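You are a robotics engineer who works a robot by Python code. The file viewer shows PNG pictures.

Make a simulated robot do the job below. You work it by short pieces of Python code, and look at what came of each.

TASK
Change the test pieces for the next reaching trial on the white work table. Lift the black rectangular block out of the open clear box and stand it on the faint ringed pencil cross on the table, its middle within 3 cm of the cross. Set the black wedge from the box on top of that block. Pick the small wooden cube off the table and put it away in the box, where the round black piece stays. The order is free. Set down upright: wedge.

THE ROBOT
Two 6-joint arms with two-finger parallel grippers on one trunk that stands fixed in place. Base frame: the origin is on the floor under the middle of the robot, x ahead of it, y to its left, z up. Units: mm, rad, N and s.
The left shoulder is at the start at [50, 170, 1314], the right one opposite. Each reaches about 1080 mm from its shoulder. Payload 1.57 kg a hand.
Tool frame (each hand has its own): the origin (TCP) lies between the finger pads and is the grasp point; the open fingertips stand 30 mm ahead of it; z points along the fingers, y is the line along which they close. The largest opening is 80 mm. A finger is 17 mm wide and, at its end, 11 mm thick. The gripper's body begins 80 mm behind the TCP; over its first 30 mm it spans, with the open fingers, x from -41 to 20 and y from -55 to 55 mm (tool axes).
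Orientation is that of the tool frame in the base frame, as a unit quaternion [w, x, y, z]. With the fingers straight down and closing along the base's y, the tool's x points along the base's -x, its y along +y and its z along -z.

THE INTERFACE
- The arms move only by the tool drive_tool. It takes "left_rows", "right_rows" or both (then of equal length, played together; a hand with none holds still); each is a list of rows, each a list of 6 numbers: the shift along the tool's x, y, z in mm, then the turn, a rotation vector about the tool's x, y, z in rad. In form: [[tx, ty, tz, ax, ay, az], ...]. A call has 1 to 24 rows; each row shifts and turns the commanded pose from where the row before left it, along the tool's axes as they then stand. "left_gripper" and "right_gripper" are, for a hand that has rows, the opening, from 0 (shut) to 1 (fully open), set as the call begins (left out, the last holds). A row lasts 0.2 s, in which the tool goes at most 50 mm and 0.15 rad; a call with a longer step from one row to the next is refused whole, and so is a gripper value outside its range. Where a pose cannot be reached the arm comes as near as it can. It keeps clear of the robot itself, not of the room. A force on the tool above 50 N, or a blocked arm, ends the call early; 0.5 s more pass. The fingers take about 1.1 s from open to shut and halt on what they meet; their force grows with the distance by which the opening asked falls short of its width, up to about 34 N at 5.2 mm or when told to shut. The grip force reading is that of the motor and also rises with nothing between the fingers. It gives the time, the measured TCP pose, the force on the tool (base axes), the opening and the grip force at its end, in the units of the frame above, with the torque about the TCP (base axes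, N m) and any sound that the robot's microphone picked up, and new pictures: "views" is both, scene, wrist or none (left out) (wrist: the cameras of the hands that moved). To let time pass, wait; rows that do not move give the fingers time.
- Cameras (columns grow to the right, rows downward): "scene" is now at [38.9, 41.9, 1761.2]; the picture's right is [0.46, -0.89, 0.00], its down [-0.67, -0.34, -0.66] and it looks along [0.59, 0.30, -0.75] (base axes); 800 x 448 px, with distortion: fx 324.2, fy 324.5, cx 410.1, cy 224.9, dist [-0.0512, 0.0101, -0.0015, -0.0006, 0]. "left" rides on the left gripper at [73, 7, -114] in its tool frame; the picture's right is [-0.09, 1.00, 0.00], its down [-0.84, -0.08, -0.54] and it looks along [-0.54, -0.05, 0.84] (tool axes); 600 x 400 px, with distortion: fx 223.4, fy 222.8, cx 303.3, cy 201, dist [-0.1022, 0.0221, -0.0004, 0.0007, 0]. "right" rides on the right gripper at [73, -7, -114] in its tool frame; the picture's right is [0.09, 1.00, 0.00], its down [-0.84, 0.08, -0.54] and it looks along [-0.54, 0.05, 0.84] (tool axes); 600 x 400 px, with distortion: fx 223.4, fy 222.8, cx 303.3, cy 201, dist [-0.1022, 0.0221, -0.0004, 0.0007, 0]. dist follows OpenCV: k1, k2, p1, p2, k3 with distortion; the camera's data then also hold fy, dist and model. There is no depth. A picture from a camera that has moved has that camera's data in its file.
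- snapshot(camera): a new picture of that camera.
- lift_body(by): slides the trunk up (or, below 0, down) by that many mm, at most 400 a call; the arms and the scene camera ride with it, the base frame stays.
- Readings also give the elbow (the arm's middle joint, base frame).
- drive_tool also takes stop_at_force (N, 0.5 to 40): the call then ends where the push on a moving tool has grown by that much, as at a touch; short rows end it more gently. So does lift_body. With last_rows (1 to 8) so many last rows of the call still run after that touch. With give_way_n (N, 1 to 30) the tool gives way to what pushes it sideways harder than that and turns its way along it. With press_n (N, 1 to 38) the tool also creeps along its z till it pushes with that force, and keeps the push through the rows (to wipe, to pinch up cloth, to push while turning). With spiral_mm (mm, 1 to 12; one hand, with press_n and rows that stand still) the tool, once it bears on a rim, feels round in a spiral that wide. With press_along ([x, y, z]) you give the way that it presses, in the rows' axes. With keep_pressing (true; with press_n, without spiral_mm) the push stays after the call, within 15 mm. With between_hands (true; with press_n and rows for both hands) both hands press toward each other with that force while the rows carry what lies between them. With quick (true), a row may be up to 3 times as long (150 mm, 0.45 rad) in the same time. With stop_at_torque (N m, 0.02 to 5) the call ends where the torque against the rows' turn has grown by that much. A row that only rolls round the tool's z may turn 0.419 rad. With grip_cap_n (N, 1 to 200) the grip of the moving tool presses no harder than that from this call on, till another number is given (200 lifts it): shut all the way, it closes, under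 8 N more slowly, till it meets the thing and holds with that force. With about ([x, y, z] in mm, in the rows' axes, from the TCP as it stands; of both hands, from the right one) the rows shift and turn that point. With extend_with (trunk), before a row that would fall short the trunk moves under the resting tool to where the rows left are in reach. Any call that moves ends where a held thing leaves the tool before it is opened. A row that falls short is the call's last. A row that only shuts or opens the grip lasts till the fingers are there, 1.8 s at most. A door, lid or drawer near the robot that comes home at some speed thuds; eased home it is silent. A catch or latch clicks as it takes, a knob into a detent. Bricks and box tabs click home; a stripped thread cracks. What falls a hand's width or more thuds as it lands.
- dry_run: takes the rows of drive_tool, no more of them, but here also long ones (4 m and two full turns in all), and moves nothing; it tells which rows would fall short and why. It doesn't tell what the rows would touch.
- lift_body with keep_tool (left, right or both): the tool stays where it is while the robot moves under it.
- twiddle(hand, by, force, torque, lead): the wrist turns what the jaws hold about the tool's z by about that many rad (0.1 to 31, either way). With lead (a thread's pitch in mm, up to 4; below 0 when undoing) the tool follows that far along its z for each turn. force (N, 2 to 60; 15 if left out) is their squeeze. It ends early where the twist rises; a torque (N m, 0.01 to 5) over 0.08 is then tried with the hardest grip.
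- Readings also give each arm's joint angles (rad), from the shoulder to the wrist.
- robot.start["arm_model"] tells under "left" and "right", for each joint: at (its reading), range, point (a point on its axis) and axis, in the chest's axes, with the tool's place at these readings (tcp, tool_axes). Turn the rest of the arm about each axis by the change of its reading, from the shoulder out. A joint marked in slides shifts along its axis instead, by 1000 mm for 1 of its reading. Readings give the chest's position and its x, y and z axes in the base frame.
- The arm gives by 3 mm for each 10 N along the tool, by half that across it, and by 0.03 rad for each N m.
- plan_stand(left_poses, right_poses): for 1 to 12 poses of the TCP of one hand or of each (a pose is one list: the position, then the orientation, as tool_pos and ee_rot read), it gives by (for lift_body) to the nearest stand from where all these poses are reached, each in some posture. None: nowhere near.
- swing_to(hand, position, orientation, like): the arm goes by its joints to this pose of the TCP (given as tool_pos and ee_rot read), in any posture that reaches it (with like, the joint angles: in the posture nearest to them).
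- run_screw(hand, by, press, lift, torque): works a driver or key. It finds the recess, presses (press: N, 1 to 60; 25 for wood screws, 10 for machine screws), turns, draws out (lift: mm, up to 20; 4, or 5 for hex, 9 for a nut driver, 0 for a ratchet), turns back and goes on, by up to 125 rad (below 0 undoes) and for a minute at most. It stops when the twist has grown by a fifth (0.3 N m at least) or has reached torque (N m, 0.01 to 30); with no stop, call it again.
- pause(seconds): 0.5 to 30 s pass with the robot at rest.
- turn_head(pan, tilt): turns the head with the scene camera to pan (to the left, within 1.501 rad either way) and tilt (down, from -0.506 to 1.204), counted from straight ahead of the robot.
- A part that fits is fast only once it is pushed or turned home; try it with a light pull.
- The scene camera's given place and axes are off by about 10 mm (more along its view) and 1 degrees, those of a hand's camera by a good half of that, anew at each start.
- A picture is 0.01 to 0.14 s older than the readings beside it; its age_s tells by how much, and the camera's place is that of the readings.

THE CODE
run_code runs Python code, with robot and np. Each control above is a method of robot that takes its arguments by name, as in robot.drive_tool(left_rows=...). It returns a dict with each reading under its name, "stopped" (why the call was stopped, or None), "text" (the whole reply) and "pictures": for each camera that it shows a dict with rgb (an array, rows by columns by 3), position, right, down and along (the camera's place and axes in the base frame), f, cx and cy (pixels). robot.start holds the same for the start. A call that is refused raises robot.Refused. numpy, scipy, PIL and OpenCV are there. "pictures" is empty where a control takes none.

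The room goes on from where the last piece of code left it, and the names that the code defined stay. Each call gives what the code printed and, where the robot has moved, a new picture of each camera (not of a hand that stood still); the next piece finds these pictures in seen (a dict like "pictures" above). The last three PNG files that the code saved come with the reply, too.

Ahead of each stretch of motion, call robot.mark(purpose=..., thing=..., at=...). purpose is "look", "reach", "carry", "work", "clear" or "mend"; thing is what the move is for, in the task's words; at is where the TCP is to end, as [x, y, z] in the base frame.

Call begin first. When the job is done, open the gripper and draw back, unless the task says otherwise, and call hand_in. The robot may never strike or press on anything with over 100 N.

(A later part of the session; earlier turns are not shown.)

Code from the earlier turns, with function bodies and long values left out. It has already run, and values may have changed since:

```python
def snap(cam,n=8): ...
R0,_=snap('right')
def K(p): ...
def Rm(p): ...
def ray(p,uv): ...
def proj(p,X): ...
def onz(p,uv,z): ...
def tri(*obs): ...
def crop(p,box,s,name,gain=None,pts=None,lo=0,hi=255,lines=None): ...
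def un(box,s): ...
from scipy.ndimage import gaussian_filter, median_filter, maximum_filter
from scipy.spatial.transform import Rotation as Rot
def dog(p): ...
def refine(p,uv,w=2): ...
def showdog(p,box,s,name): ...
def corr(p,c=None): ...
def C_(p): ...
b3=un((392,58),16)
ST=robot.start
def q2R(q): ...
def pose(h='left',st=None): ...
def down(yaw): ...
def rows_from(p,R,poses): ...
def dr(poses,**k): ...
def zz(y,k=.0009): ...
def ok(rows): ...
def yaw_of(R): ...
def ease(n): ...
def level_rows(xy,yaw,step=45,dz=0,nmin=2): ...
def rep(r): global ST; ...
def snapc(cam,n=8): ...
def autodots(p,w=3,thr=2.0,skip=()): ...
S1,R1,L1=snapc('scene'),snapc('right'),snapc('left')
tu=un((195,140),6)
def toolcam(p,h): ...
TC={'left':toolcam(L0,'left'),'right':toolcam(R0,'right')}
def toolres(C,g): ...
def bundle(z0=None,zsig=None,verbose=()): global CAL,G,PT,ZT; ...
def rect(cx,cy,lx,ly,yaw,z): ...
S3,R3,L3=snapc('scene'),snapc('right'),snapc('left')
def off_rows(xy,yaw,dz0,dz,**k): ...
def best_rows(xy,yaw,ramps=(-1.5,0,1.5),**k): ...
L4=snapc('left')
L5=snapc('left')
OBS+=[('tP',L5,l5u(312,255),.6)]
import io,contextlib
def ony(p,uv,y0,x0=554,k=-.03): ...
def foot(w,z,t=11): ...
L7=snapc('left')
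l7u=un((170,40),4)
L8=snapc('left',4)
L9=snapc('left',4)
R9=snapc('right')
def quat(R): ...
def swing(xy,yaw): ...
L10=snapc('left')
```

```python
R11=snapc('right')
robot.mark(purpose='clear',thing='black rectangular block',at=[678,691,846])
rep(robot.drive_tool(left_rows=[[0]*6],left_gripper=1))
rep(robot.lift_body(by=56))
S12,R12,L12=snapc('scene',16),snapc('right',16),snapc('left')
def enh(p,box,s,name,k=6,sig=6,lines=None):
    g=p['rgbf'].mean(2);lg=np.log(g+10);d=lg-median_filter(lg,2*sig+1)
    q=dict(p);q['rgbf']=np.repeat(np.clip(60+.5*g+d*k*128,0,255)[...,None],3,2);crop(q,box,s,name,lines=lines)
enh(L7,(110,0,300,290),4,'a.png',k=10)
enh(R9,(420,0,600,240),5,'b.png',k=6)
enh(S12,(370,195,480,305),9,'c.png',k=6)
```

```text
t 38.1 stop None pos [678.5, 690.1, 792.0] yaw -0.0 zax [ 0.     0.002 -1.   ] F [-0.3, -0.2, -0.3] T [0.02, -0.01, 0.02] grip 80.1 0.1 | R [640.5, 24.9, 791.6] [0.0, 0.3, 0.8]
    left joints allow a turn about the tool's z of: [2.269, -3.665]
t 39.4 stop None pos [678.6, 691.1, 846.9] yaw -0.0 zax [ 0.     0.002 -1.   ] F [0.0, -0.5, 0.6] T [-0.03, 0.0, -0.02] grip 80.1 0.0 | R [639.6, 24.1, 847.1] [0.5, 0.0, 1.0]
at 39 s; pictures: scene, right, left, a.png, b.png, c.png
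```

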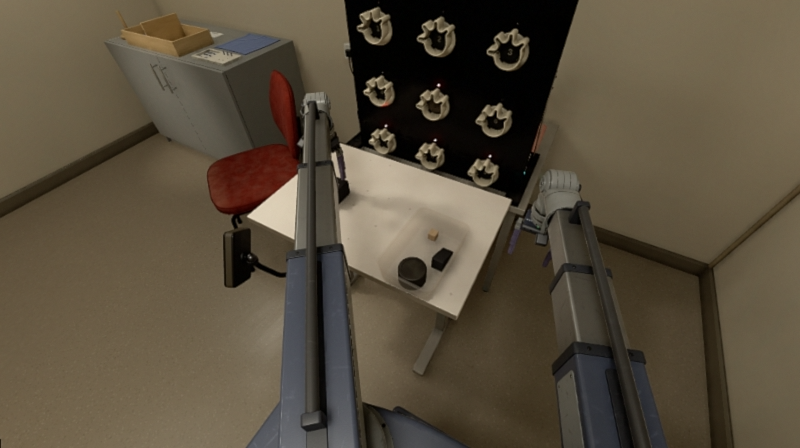

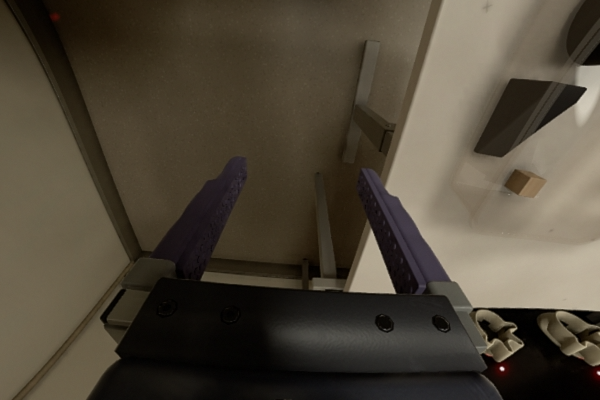

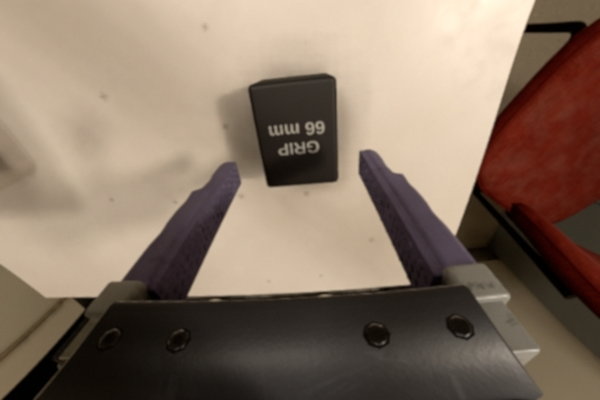

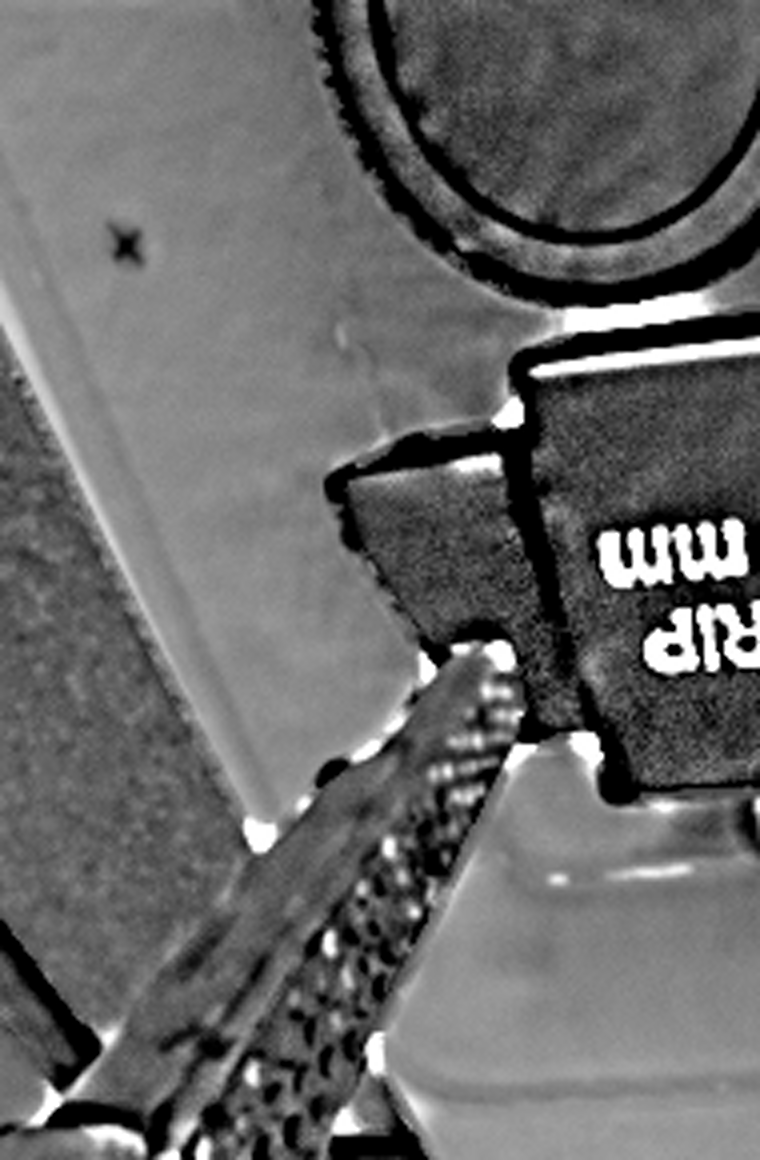

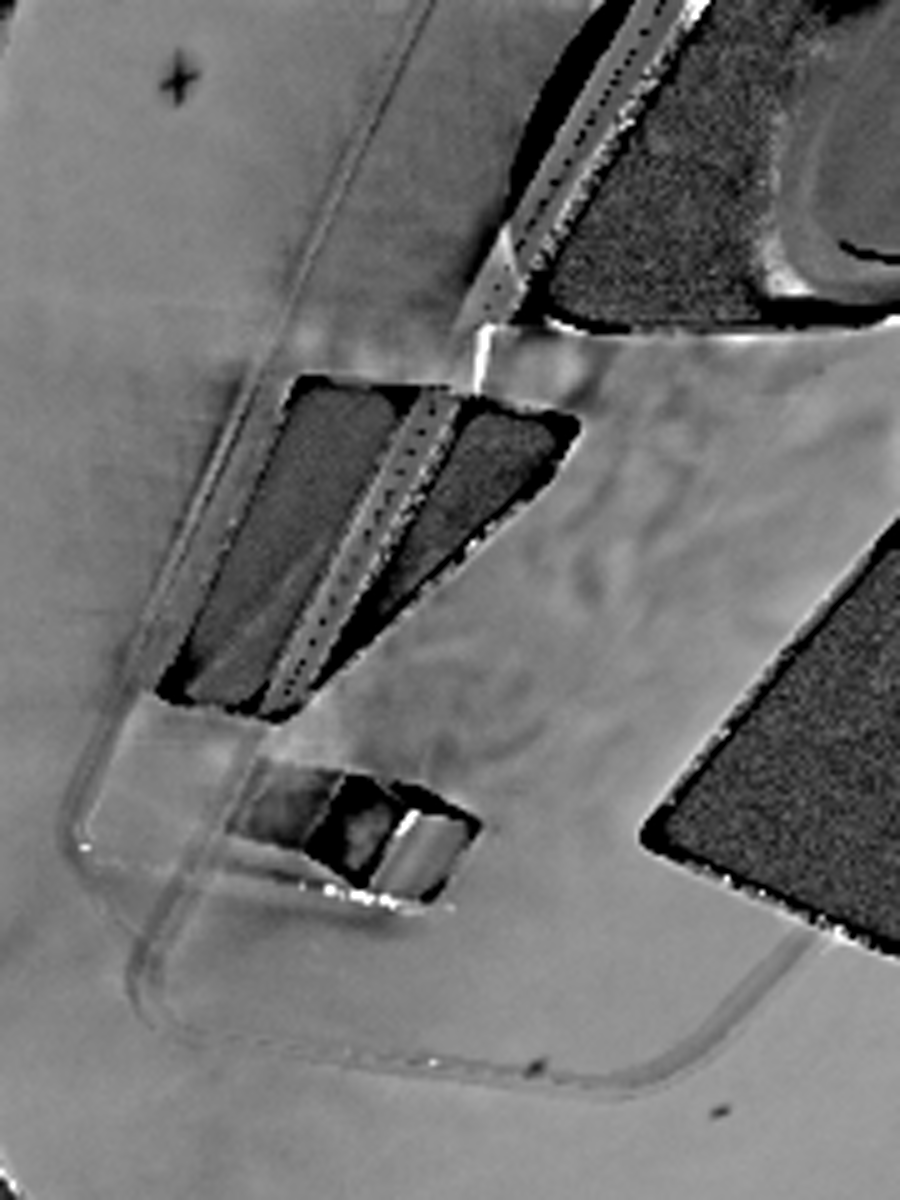

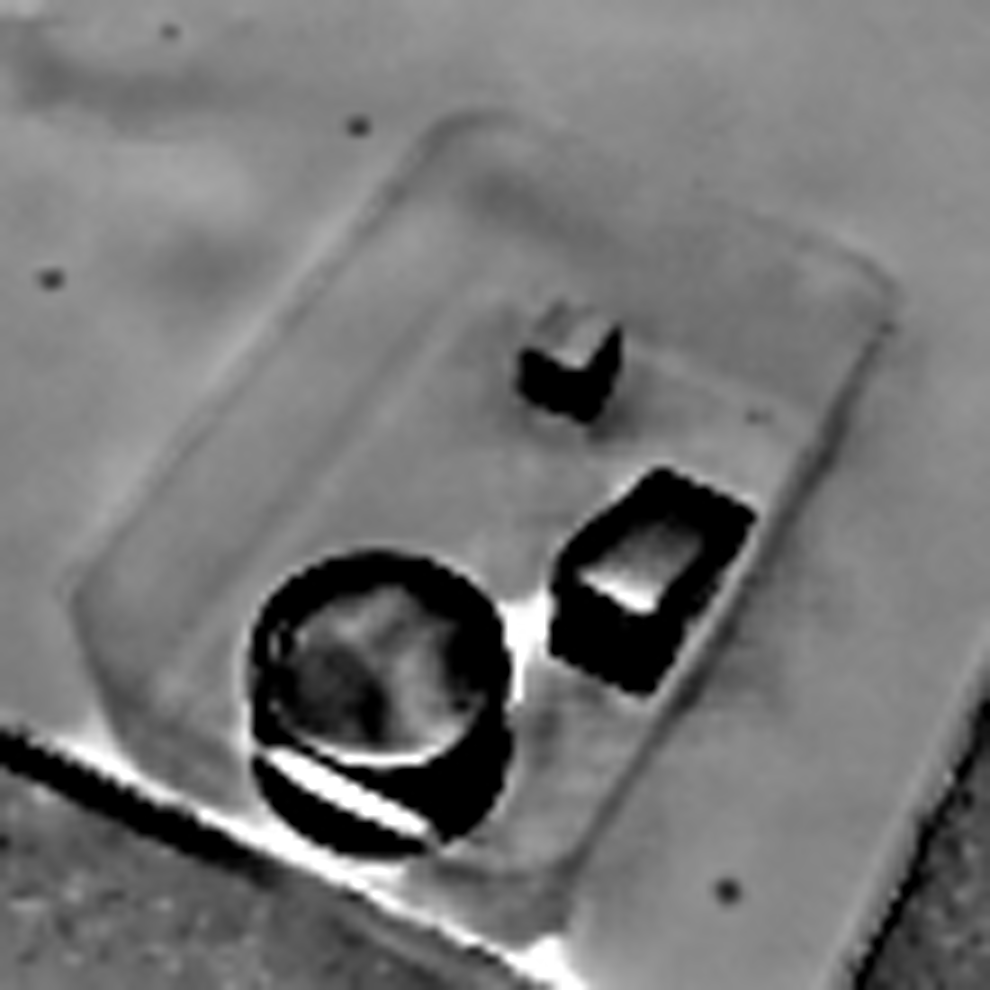

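```python
for q in (R9,R12,S12,L12,L7): autodots(q)
with contextlib.redirect_stdout(io.StringIO()): bundle()
print(ZT,PT['cross'].round(1))
r0,r1,r3,r9,r12,l7,l5,l4,s12,l12=[C_(q) for q in (R0,R1,R3,R9,R12,L7,L5,L4,S12,L12)]
def yat(p,u1,u2,z,x=575):
    A,B=onz(p,u1,z),onz(p,u2,z);return round(A[1]+(B[1]-A[1])*(x-A[0])/(B[0]-A[0]),1),round(np.degrees(np.arctan((B[1]-A[1])/(B[0]-A[0]))),1)
e7=un((110,0),4);e9=un((420,0),5);e12=un((370,195),9)
for z in (790,793,796,799):
    print(z,'L7 rim inner',yat(l7,e7(10,165),e7(285,815),z),'R9 outer',yat(r9,e9(420,390),e9(262,705),z),'mid',yat(r9,e9(437,395),e9(287,697),z),'inner',yat(r9,e9(462,398),e9(312,690),z),
      'R0 outer',yat(r0,b3(345,180),b3(140,830),z),'inner',yat(r0,b3(430,190),b3(215,835),z))
for z in (720,722,724,726):
    print(z,'R9 foot outer',yat(r9,e9(410,0),e9(60,815),z),'inner',yat(r9,e9(435,0),e9(90,820),z),'wedge foot',yat(r9,e9(292,380),e9(153,690),z),'L7 foot',yat(l7,e7(340,335),e7(505,840),z))
print('wedge top',tri((r9,e9(583,420)),(l7,l7u(262,293))),'far left',onz(r9,e9(280,726),730).round(1))
# finger profile
for u in [(858,466),(935,462),(965,485),(1000,560),(1040,603),(1082,607),(1180,775)]:
    o,d=ray(corr(TC['left']),tu(u[0],u[1]-390))
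    print(u,[(o+d*(x-o[0])/d[0]).round(1) for x in (7.6,8.5,10,12)])
crop(R12,(140,140,270,300),7,'a.png',gain=.55)
crop(L7,(0,220,100,330),9,'b.png',gain=.6)
crop(S12,(495,200,565,280),12,'c.png',gain=.6)
```

```text
right [('d1', [-0.3, 0.7], np.float64(15.6)), ('d2', [-0.6, -0.0], np.float64(13.9)), ('d8', [-0.5, -0.4], np.float64(12.1)), ('d11', [-0.7, -0.4], np.float64(7.8)), ('d12', [-0.4, -0.5], np.float64(6.4))]
right [('d1', [1.6, -1.5], np.float64(15.7)), ('d2', [0.4, -0.7], np.float64(12.1)), ('d8', [0.6, -0.8], np.float64(7.5)), ('d11', [0.1, -0.6], np.float64(7.6))]
scene [('d1', [0.1, 0.0], np.float64(10.0)), ('d2', [0.0, -0.1], np.float64(7.0)), ('d3', [0.1, 0.0], np.float64(7.7)), ('d4', [0.2, -0.1], np.float64(6.6)), ('d7', [-0.1, -0.0], np.float64(6.1)), ('d8', [-0.1, 0.0], np.float64(2.7)), ('d11', [0.2, 0.1], np.float64(4.7)), ('d12', [0.1, 0.1], np.float64(3.3))]
left [('d2', [-1.1, -0.6], np.float64(14.7)), ('d3', [-1.3, -0.9], np.float64(12.9)), ('d5', [-1.4, -1.1], np.float64(16.0)), ('d6', [-1.2, -0.9], np.float64(9.9)), ('d7', [-0.5, -0.5], np.float64(15.9)), ('d8', [-0.9, -0.5], np.float64(13.1)), ('d9', [-0.9, -0.5], np.float64(10.3)), ('d10', [-0.6, -0.5], np.float64(13.2)), ('d11', [-1.1, -0.4], np.float64(10.7)), ('d12', [-0.9, -0.2], np.float64(10.4))]
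left [('d1', [0.8, 0.7], np.float64(10.8)), ('d3', [-1.2, 0.4], np.float64(13.7)), ('d4', [-3.0, 1.4], np.float64(14.7)), ('d6', [-1.6, 0.1], np.float64(15.8)), ('d7', [-1.6, -0.0], np.float64(13.6)), ('d8', [-1.0, -0.2], np.float64(12.1)), ('d12', [-1.4, -0.4], np.float64(5.9))]
719.8901862268475 [670.6 690.8 719.9]
790 L7 rim inner (np.float64(205.1), np.float64(-2.5)) R9 outer (np.float64(203.2), np.float64(-2.2)) mid (np.float64(207.4), np.float64(-1.4)) inner (np.float64(212.5), np.float64(-1.8)) R0 outer (np.float64(201.5), np.float64(-1.7)) inner (np.float64(210.8), np.float64(-2.3))
793 L7 rim inner (np.float64(207.4), np.float64(-2.5)) R9 outer (np.float64(200.7), np.float64(-2.2)) mid (np.float64(204.8), np.float64(-1.4)) inner (np.float64(209.8), np.float64(-1.8)) R0 outer (np.float64(200.2), np.float64(-1.7)) inner (np.float64(209.5), np.float64(-2.3))
796 L7 rim inner (np.float64(209.6), np.float64(-2.5)) R9 outer (np.float64(198.2), np.float64(-2.2)) mid (np.float64(202.2), np.float64(-1.4)) inner (np.float64(207.2), np.float64(-1.8)) R0 outer (np.float64(198.9), np.float64(-1.7)) inner (np.float64(208.1), np.float64(-2.3))
799 L7 rim inner (np.float64(211.8), np.float64(-2.5)) R9 outer (np.float64(195.7), np.float64(-2.2)) mid (np.float64(199.7), np.float64(-1.4)) inner (np.float64(204.6), np.float64(-1.8)) R0 outer (np.float64(197.6), np.float64(-1.7)) inner (np.float64(206.7), np.float64(-2.3))
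720 R9 foot outer (np.float64(216.2), np.float64(-1.7)) inner (np.float64(223.7), np.float64(-0.3)) wedge foot (np.float64(227.8), np.float64(-2.3)) L7 foot (np.float64(216.3), np.float64(-1.2))
722 R9 foot outer (np.float64(214.9), np.float64(-1.7)) inner (np.float64(222.3), np.float64(-0.3)) wedge foot (np.float64(226.3), np.float64(-2.3)) L7 foot (np.float64(217.3), np.float64(-1.2))
724 R9 foot outer (np.float64(213.5), np.float64(-1.7)) inner (np.float64(220.9), np.float64(-0.3)) wedge foot (np.float64(224.9), np.float64(-2.3)) L7 foot (np.float64(218.2), np.float64(-1.2))
726 R9 foot outer (np.float64(212.1), np.float64(-1.7)) inner (np.float64(219.4), np.float64(-0.3)) wedge foot (np.float64(223.5), np.float64(-2.3)) L7 foot (np.float64(219.1), np.float64(-1.2))
wedge top (array([554.4, 261.9, 767.7]), [0.3, 0.3]) far left [634.9 259.3 730. ]
(858, 466) [array([ 7.6, 27. , 29.8]), array([ 8.5, 26.7, 27.4]), array([10. , 26.2, 23.5]), array([12. , 25.5, 18.2])]
(935, 462) [array([ 7.6, 35.2, 29.1]), array([ 8.5, 34.8, 26.8]), array([10. , 34. , 22.8]), array([12. , 33. , 17.6])]
(965, 485) [array([ 7.6, 37. , 21.9]), array([ 8.5, 36.5, 19.7]), array([10. , 35.7, 15.9]), array([12. , 34.7, 11. ])]
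(1000, 560) [array([ 7.6, 36.4,  3.2]), array([ 8.5, 35.9,  1.2]), array([10. , 35.2, -2. ]), array([12. , 34.1, -6.2])]
(1040, 603) [array([ 7.6, 37.8, -6. ]), array([ 8.5, 37.3, -7.8]), array([ 10. ,  36.5, -10.7]), array([ 12. ,  35.4, -14.6])]
(1082, 607) [array([ 7.6, 41. , -7.4]), array([ 8.5, 40.5, -9.1]), array([ 10. ,  39.6, -12. ]), array([ 12. ,  38.4, -15.9])]
(1180, 775) [array([  7.6,  40.7, -33.3]), array([  8.5,  40.2, -34.5]), array([ 10. ,  39.3, -36.7]), array([ 12. ,  38.1, -39.6])]
at 39 s; pictures: a.png, b.png, c.png
```

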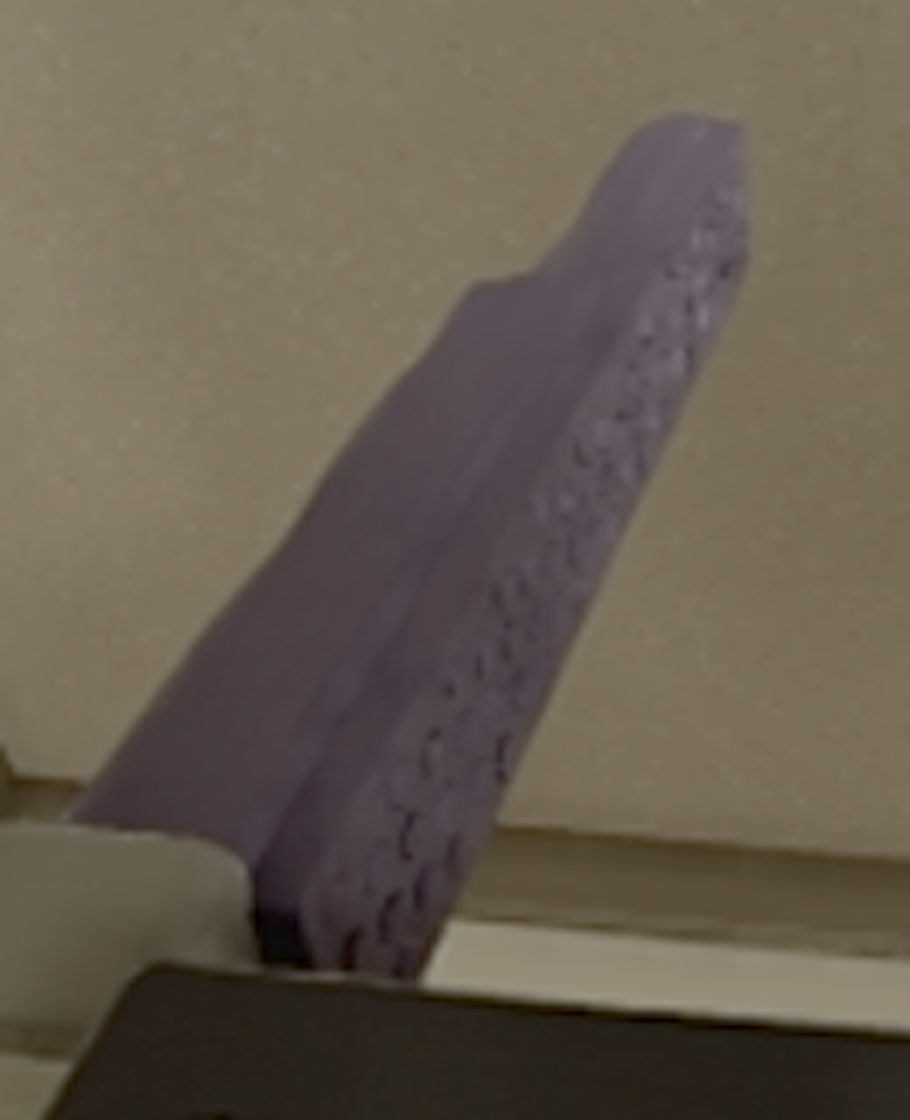

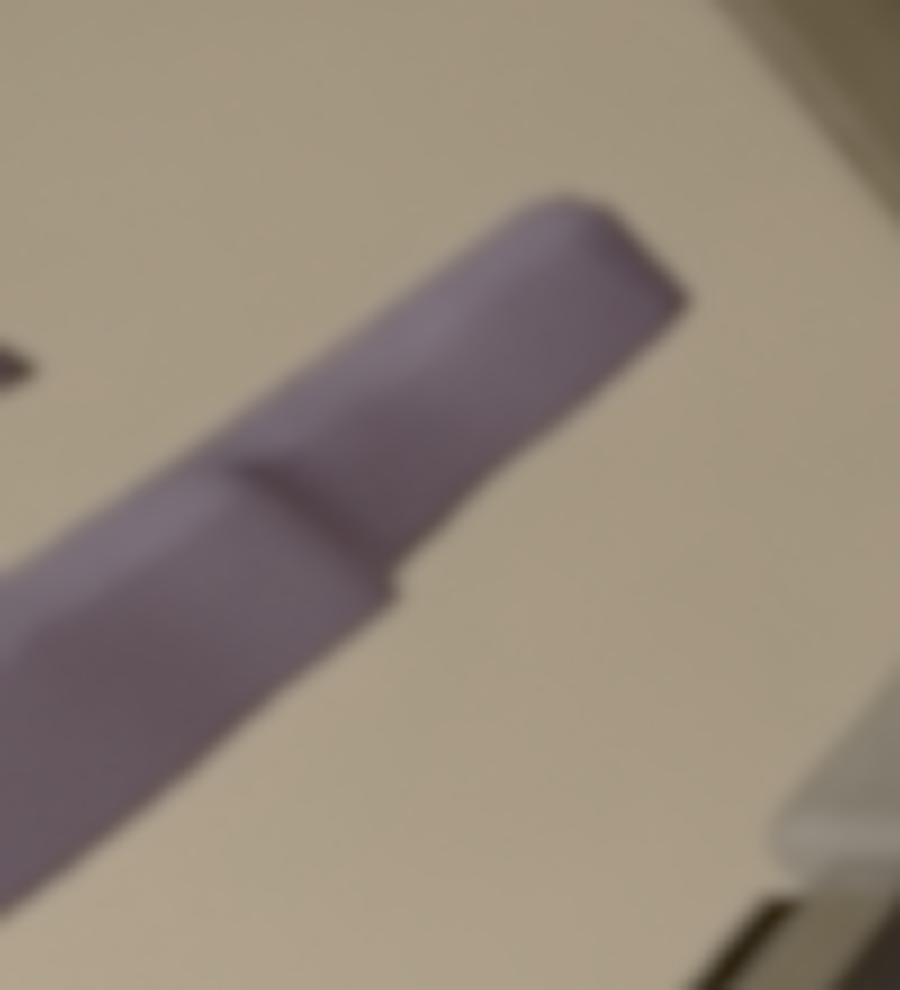

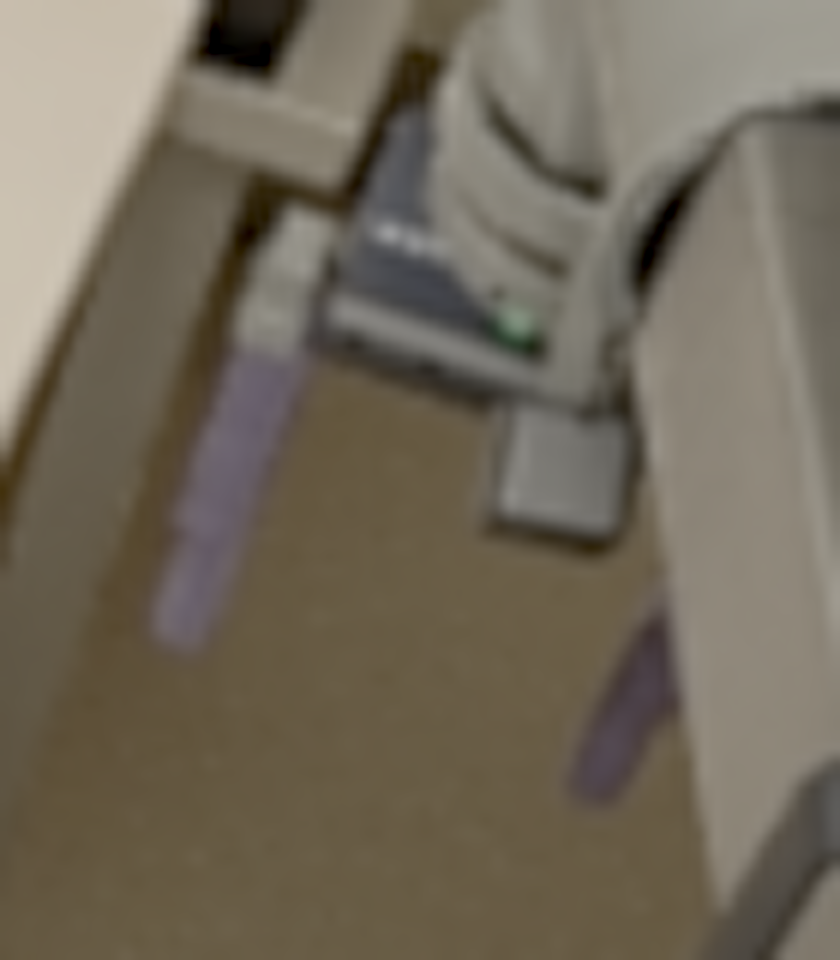

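```python
robot.mark(purpose='reach',thing='black wedge',at=[565,246,784])
swing((565,245.8),-2)
L13=snapc('left',12);autodots(L13)
l13=corr(L13)
def wedge_lines(x0=554,yc=244.4,yaw=-1.9,zf=724,zt=768):
    Rz=Rot.from_euler('z',yaw,degrees=True);out=[]
    pr=[(0,zf),(0,zt),(13,zt),(79.5,zf+6.5),(79.5,zf)]
    V=[[np.array([x0,yc,0])+Rz.apply([x,s_*17.5,z]) for x,z in pr] for s_ in(1,-1)]
    for i in range(5): out+=[(V[0][i],V[0][(i+1)%5]),(V[1][i],V[1][(i+1)%5]),(V[0][i],V[1][i])]
    return out
RIM=[(np.array([500,211.3,794.5]),np.array([660,205.6,794.5]))]
crop(l13,(220,90,380,240),7,'a.png',gain=.7,lines=wedge_lines()+RIM)
enh(l13,(220,90,380,240),7,'b.png',k=8)
```

```text
t 41.5 stop None pos [564.3, 245.7, 847.6] yaw -1.9 zax [ 0.002 -0.004 -1.   ] F [-1.1, 0.5, 0.1] T [0.05, -0.01, 0.01] grip 80.1 0.1 | R [639.9, 23.9, 847.2] [-0.1, 0.9, -0.3]
left [('d1', [-0.9, 0.5], np.float64(13.0)), ('d3', [-0.8, 0.2], np.float64(13.6)), ('d6', [-0.4, -0.2], np.float64(9.3)), ('d7', [-0.1, -0.2], np.float64(12.7)), ('d8', [-0.2, -0.2], np.float64(11.1)), ('d11', [-2.9, 0.6], np.float64(13.3)), ('d12', [0.2, -0.3], np.float64(4.9))]
at 42 s; pictures: scene, left, a.png, b.png
```

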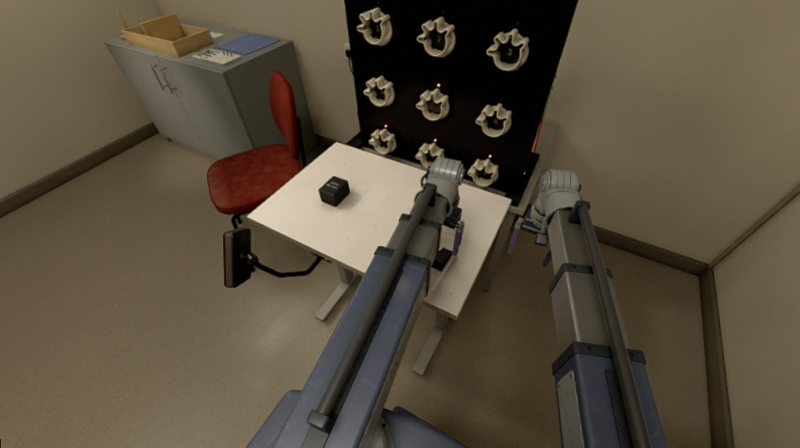

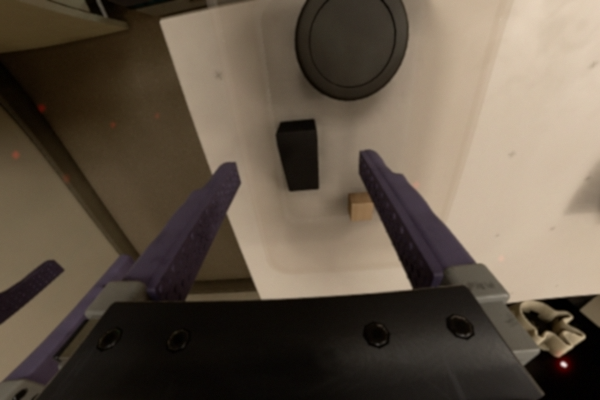

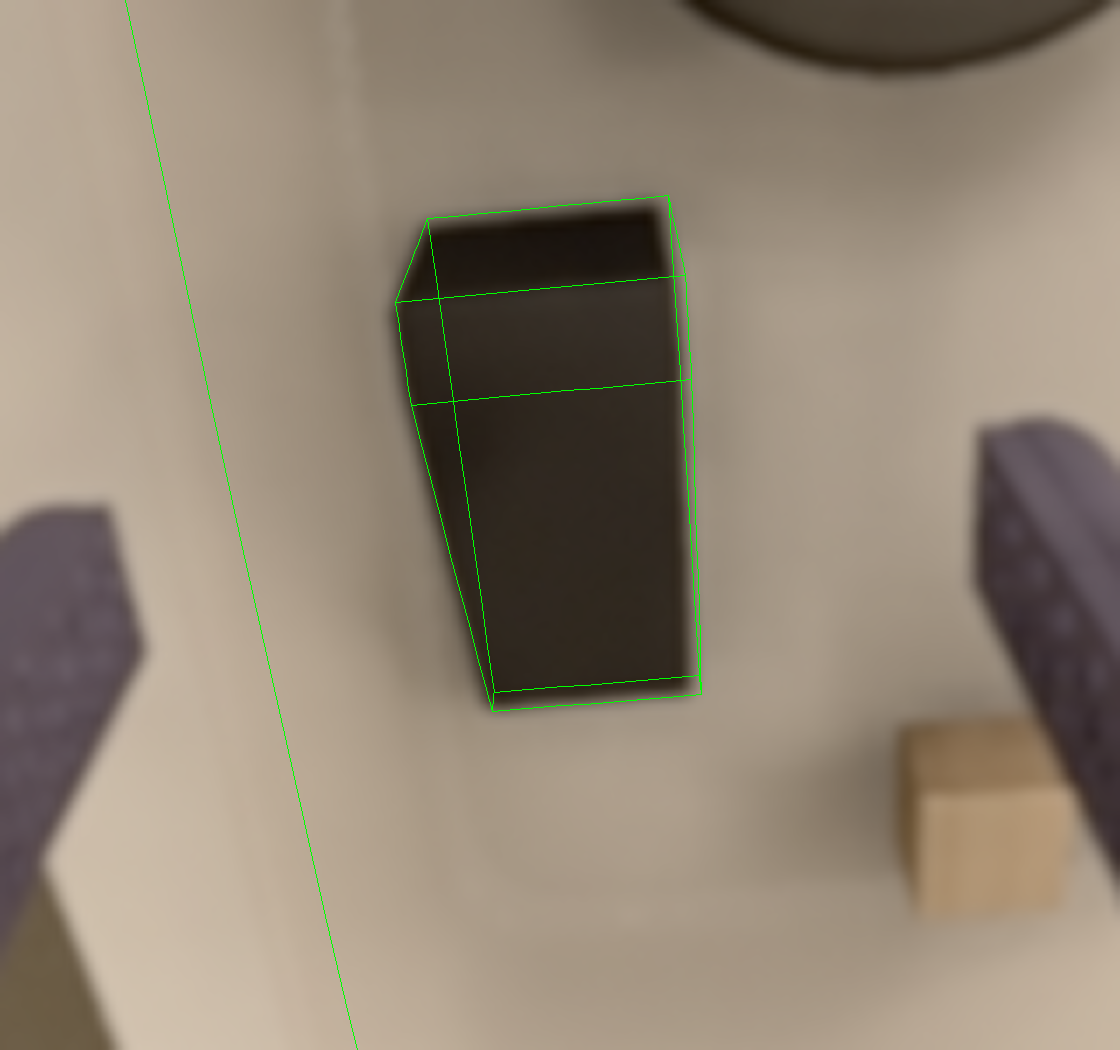

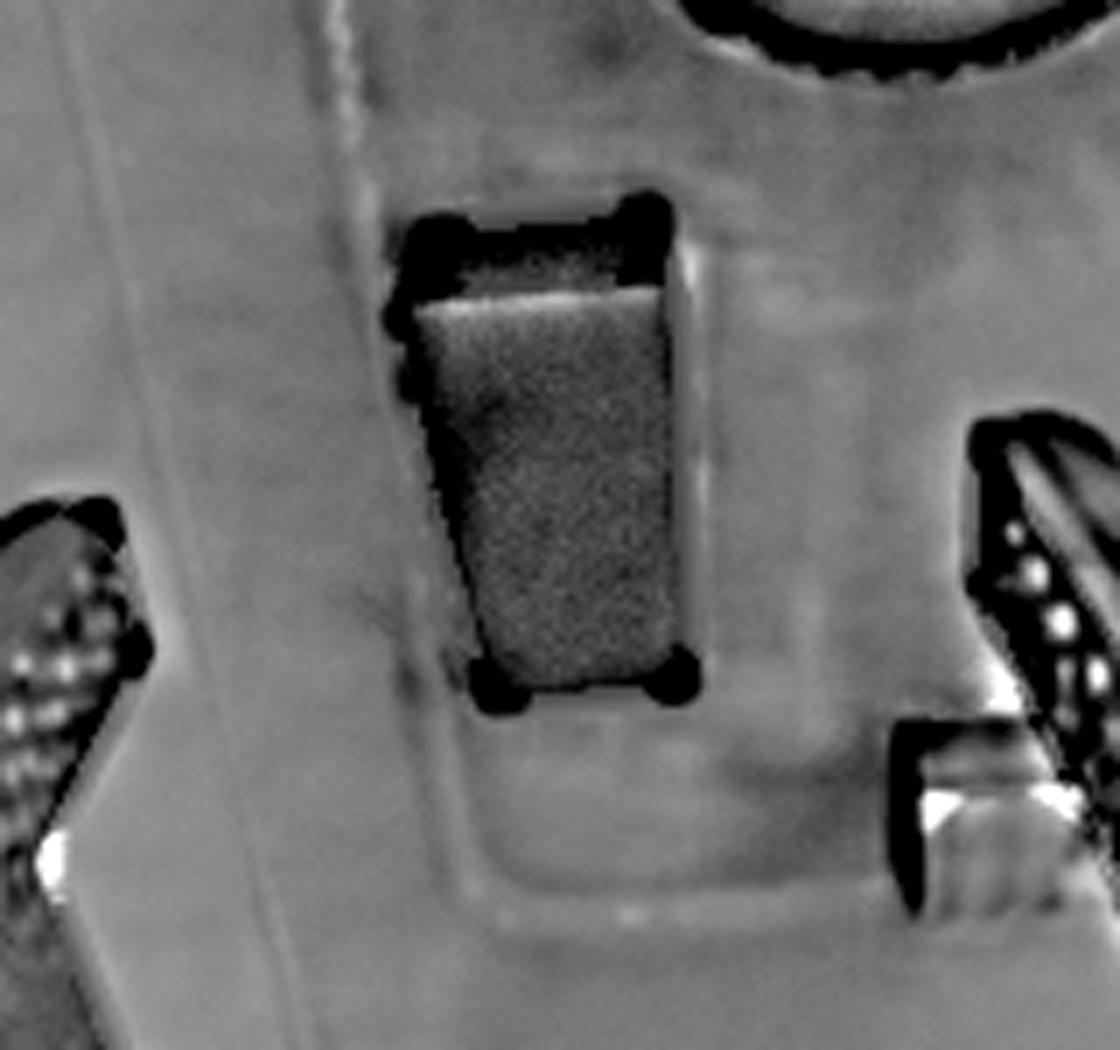

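```python
OBS=[o for o in OBS if not(o[1] is L13 and o[0]=='d11')]
rep(robot.drive_tool(left_rows=[[0]*6],left_gripper=.525))
L14=snapc('left',12);l14=corr(L14)
def edge_pts(p,rowsv,x0,x1):
    g=(p['rgbf'].mean(2)/255.);out=[]
    for v in rowsv:
        s=g[v,x0:x1];lo=s.min();i0=np.where(s<lo+.12)[0];e=[]
        for i,sg in((i0[0],-1),(i0[-1],1)):
            th=(lo+s[i+sg*5])/2
            while s[i+sg]<th:i+=sg
            e.append((x0+i+sg*(th-s[i])/(s[i+sg]-s[i]),v))
        out.append(e)
    return out
p,R=pose();tip=p+R.apply([0,0,30]);ey=down(yaw_of(R)).apply([0,1,0])
E=np.array([[(onz(l14,u,768)-tip)@ey for u in e] for e in edge_pts(L14,range(136,145,2),268,326)]);print(E.round(1))
side=-E[:,0].mean();print('side',side,'half',ST['left_grip_width']/2)
if .4<ST['left_grip_width']/2-side<2.3:
    rep(robot.lift_body(by=784-p[2],stop_at_force=3))
L15=snapc('left',8)
crop(corr(L15),(220,90,380,240),7,'a.png',gain=.7,lines=wedge_lines()+RIM)
```

```text
t 42.5 stop None pos [564.0, 245.6, 847.7] yaw -1.9 zax [ 0.002 -0.006 -1.   ] F [-0.5, 0.6, -0.1] T [0.0, 0.05, 0.04] grip 41.9 0.0 | R [639.8, 23.9, 847.2] [0.4, 0.2, -0.1]
    left joints allow a turn about the tool's z of: [2.793, -3.142]
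[[-19.7  15.2]
 [-19.8  15.2]
 [-19.7  15.1]
 [-19.8  15.1]
 [-19.8  15.1]]
side 19.75348011177318 half 20.95
t 47.0 stop None pos [565.6, 246.0, 784.7] yaw -2.1 zax [ 0.004 -0.004 -1.   ] F [0.2, -0.1, 0.7] T [0.0, -0.02, 0.0] grip 41.9 0.0 | R [638.5, 25.7, 784.4] [-0.2, 0.3, 0.2]
at 47 s; pictures: scene, right, left, a.png
```

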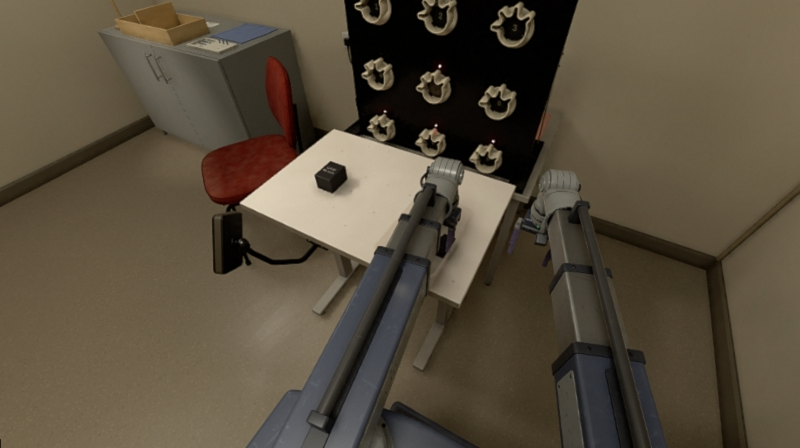

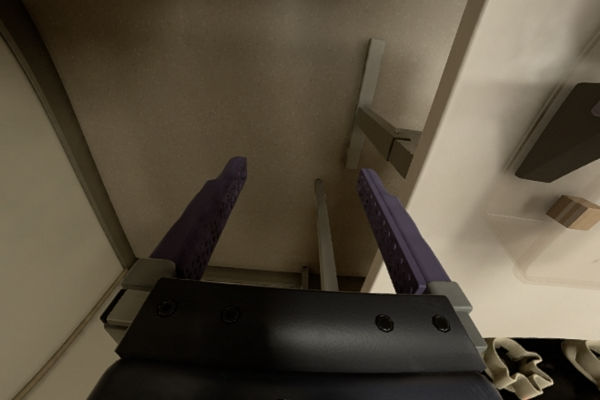

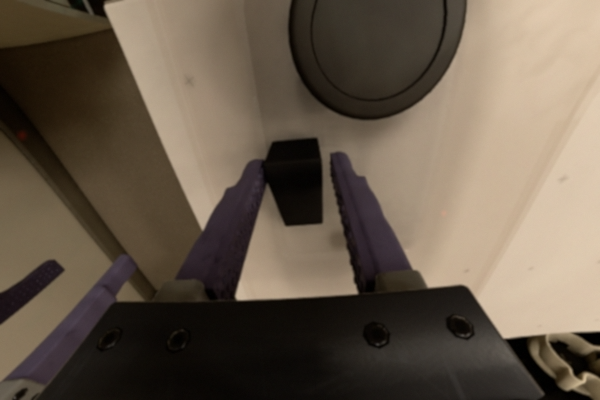

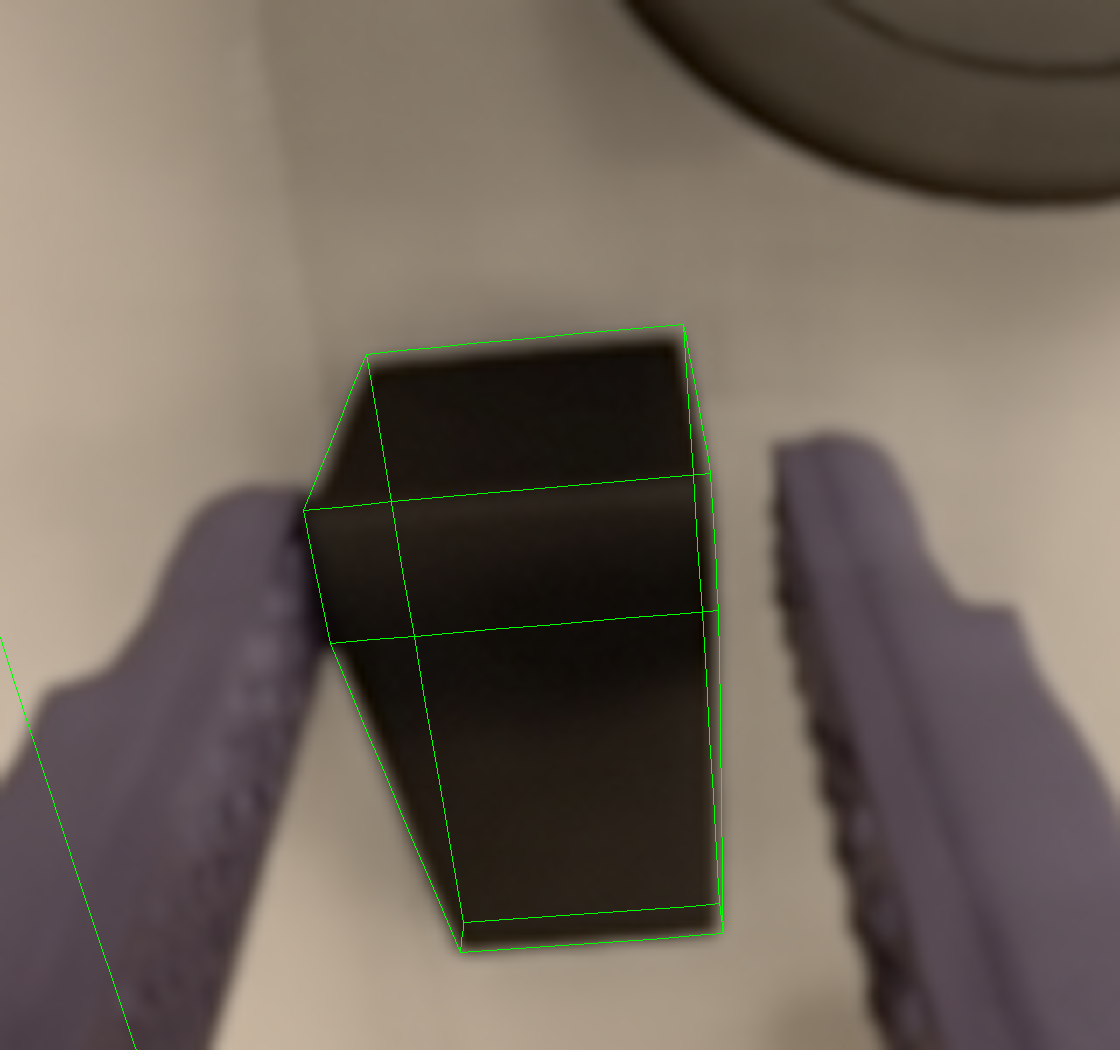

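```python
rep(robot.drive_tool(left_rows=[[0]*6],left_gripper=0))
pg,Rg=pose();L16=snapc('left',4)
if ST['stopped'] is None and 30<ST['left_grip_width']<38:
    robot.mark(purpose='carry',thing='black wedge',at=[644,691,839])
    rep(robot.lift_body(by=92))
L17=snapc('left',4);S17=snapc('scene');R17=snapc('right')
crop(L16,(220,90,380,240),5,'a.png',gain=.6);crop(L17,(220,90,380,240),5,'b.png',gain=.6)
crop(l12,(230,55,360,205),7,'c.png',gain=.6,lines=rect(671,691,88,66,0,777))
```

```text
t 48.5 stop None pos [564.3, 245.3, 783.8] yaw -1.7 zax [ 0.002 -0.004 -1.   ] F [0.2, 1.3, -1.2] T [-0.02, -0.04, 0.02] grip 35.4 33.7 | R [638.4, 25.2, 784.5] [-0.2, 0.1, 0.6]
    left joints allow a turn about the tool's z of: [2.793, -3.142]
t 50.2 stop None pos [566.4, 246.0, 874.4] yaw -1.9 zax [ 0.002 -0.006 -1.   ] F [-0.2, 0.1, -0.9] T [0.01, 0.02, 0.01] grip 35.4 34.0 | R [637.5, 24.3, 874.9] [1.1, 0.1, -1.1]
at 50 s; pictures: scene, right, left, a.png, b.png, c.png
```

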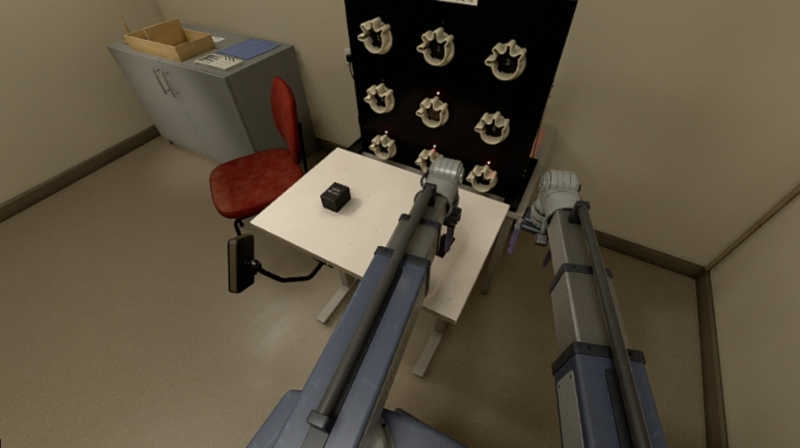

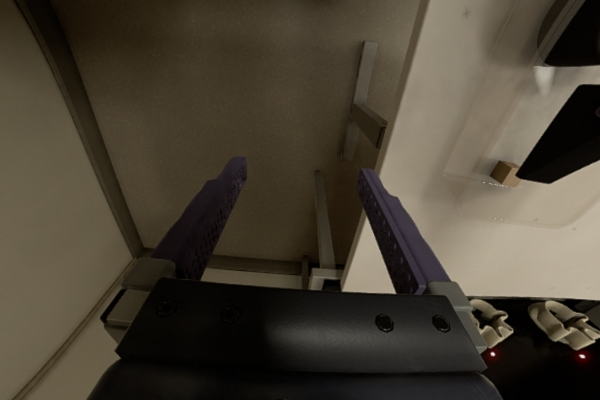

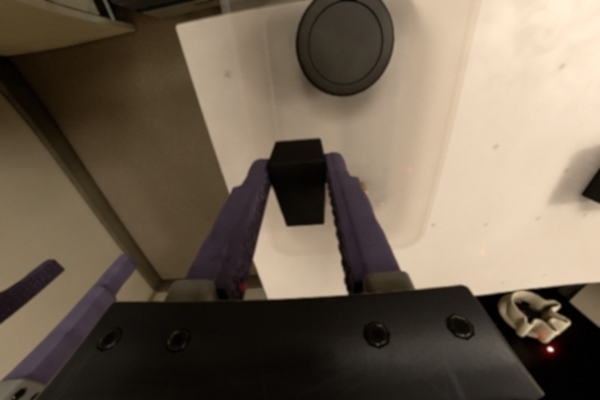

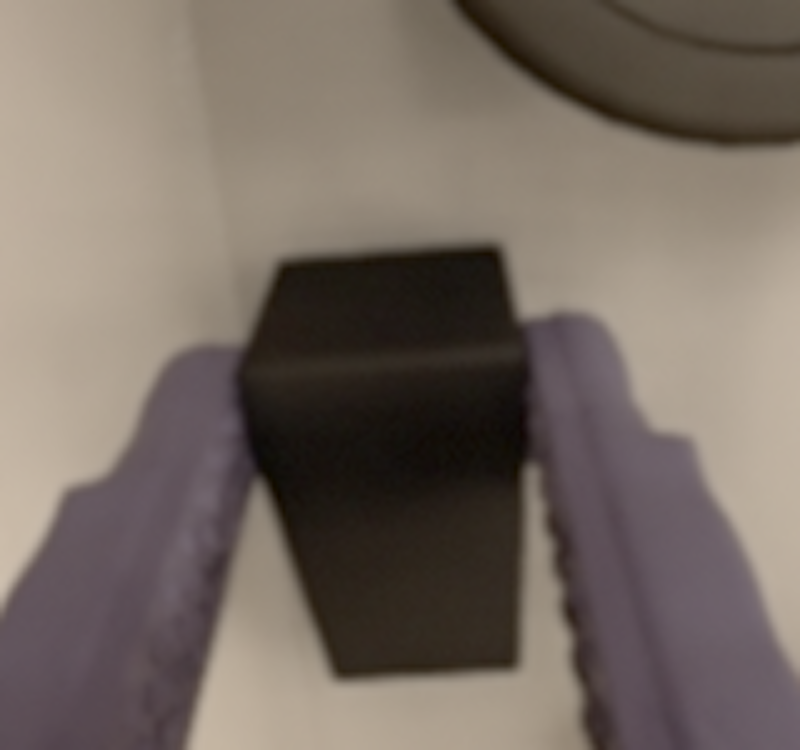

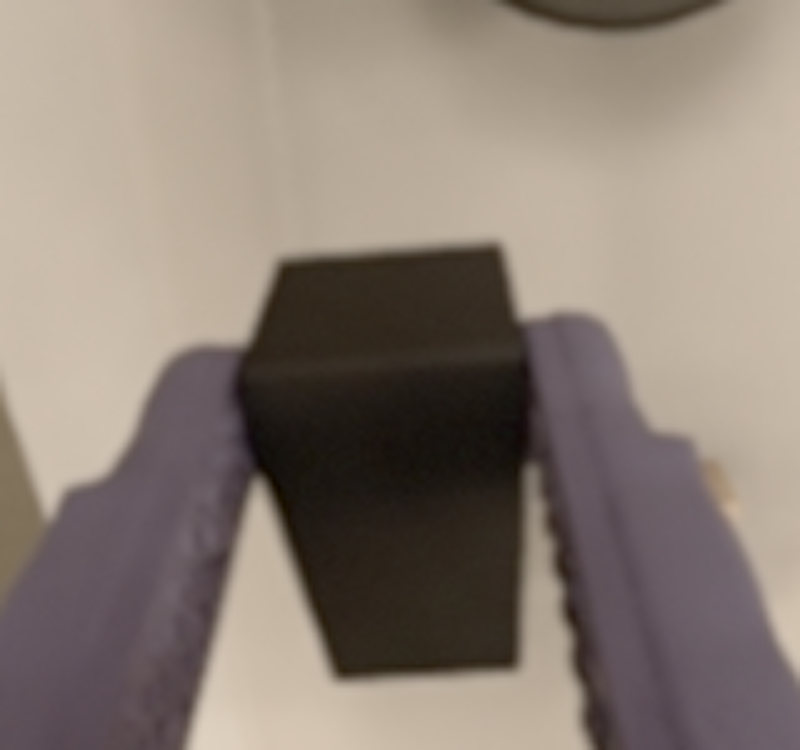

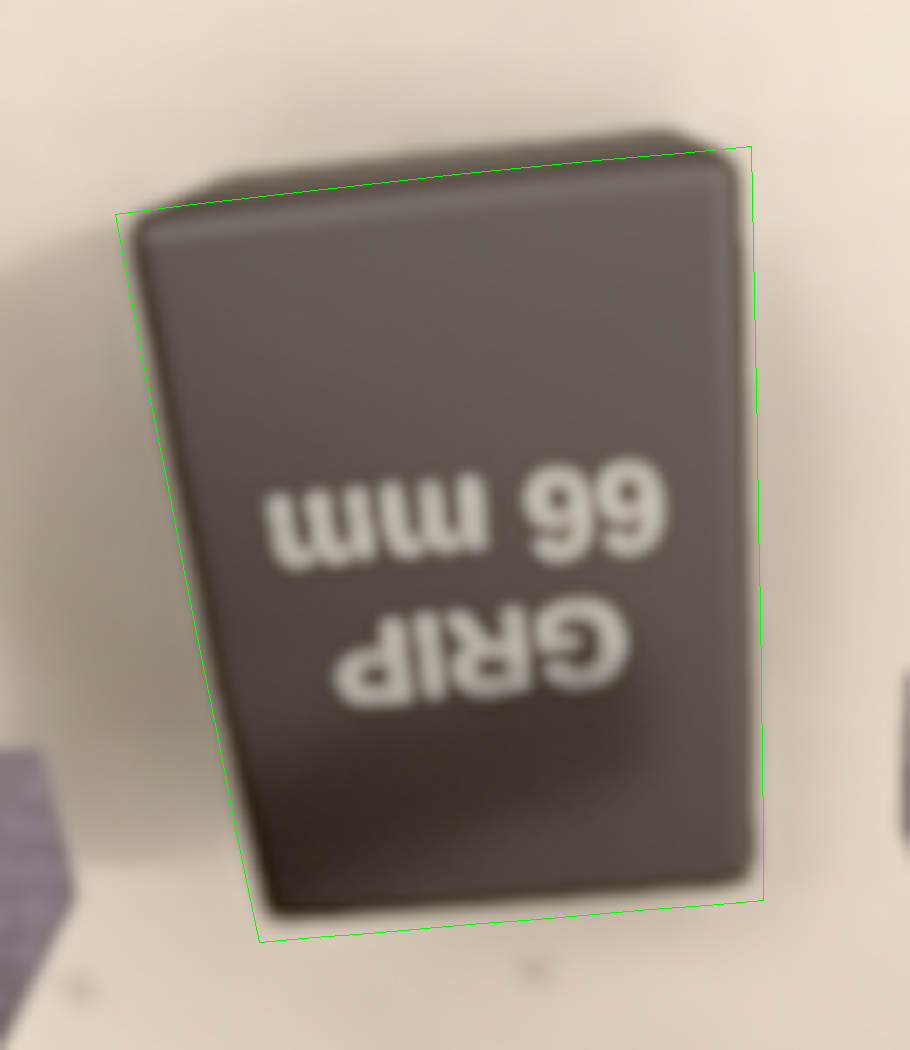

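```python
robot.mark(purpose='carry',thing='black wedge',at=[642,691,838])
swing((641.5,691),0)
L18=snapc('left',4)
p,R=pose()
if np.linalg.norm(p[:2]-[641.5,691])<4 and 33<ST['left_grip_width']<38:
    rep(robot.lift_body(by=831-p[2],stop_at_force=3))
L19=snapc('left',4)
crop(L18,(220,90,380,260),5,'a.png',gain=.6);crop(L19,(220,90,380,260),5,'b.png',gain=.6)
```

```text
t 52.3 stop None pos [642.3, 692.3, 875.4] yaw -0.1 zax [-0.004  0.    -1.   ] F [0.1, -0.5, -0.3] T [-0.02, -0.01, 0.03] grip 35.4 33.3 | R [639.1, 26.0, 875.7] [0.1, 0.5, -0.5]
t 55.3 stop the force on the tool changed by as much as was asked; the commanded pose is now the measured one pos [642.2, 691.4, 839.0] yaw -0.1 zax [ 0.     0.004 -1.   ] F [-0.2, -0.5, -0.1] T [0.02, -0.07, -0.01] grip 34.9 34.2 | R [638.1, 25.0, 839.7] [-0.9, 0.1, -0.9]
    stopped: the force on the tool changed by as much as was asked; the commanded pose is now the measured one
at 55 s; pictures: scene, right, left, a.png, b.png
```

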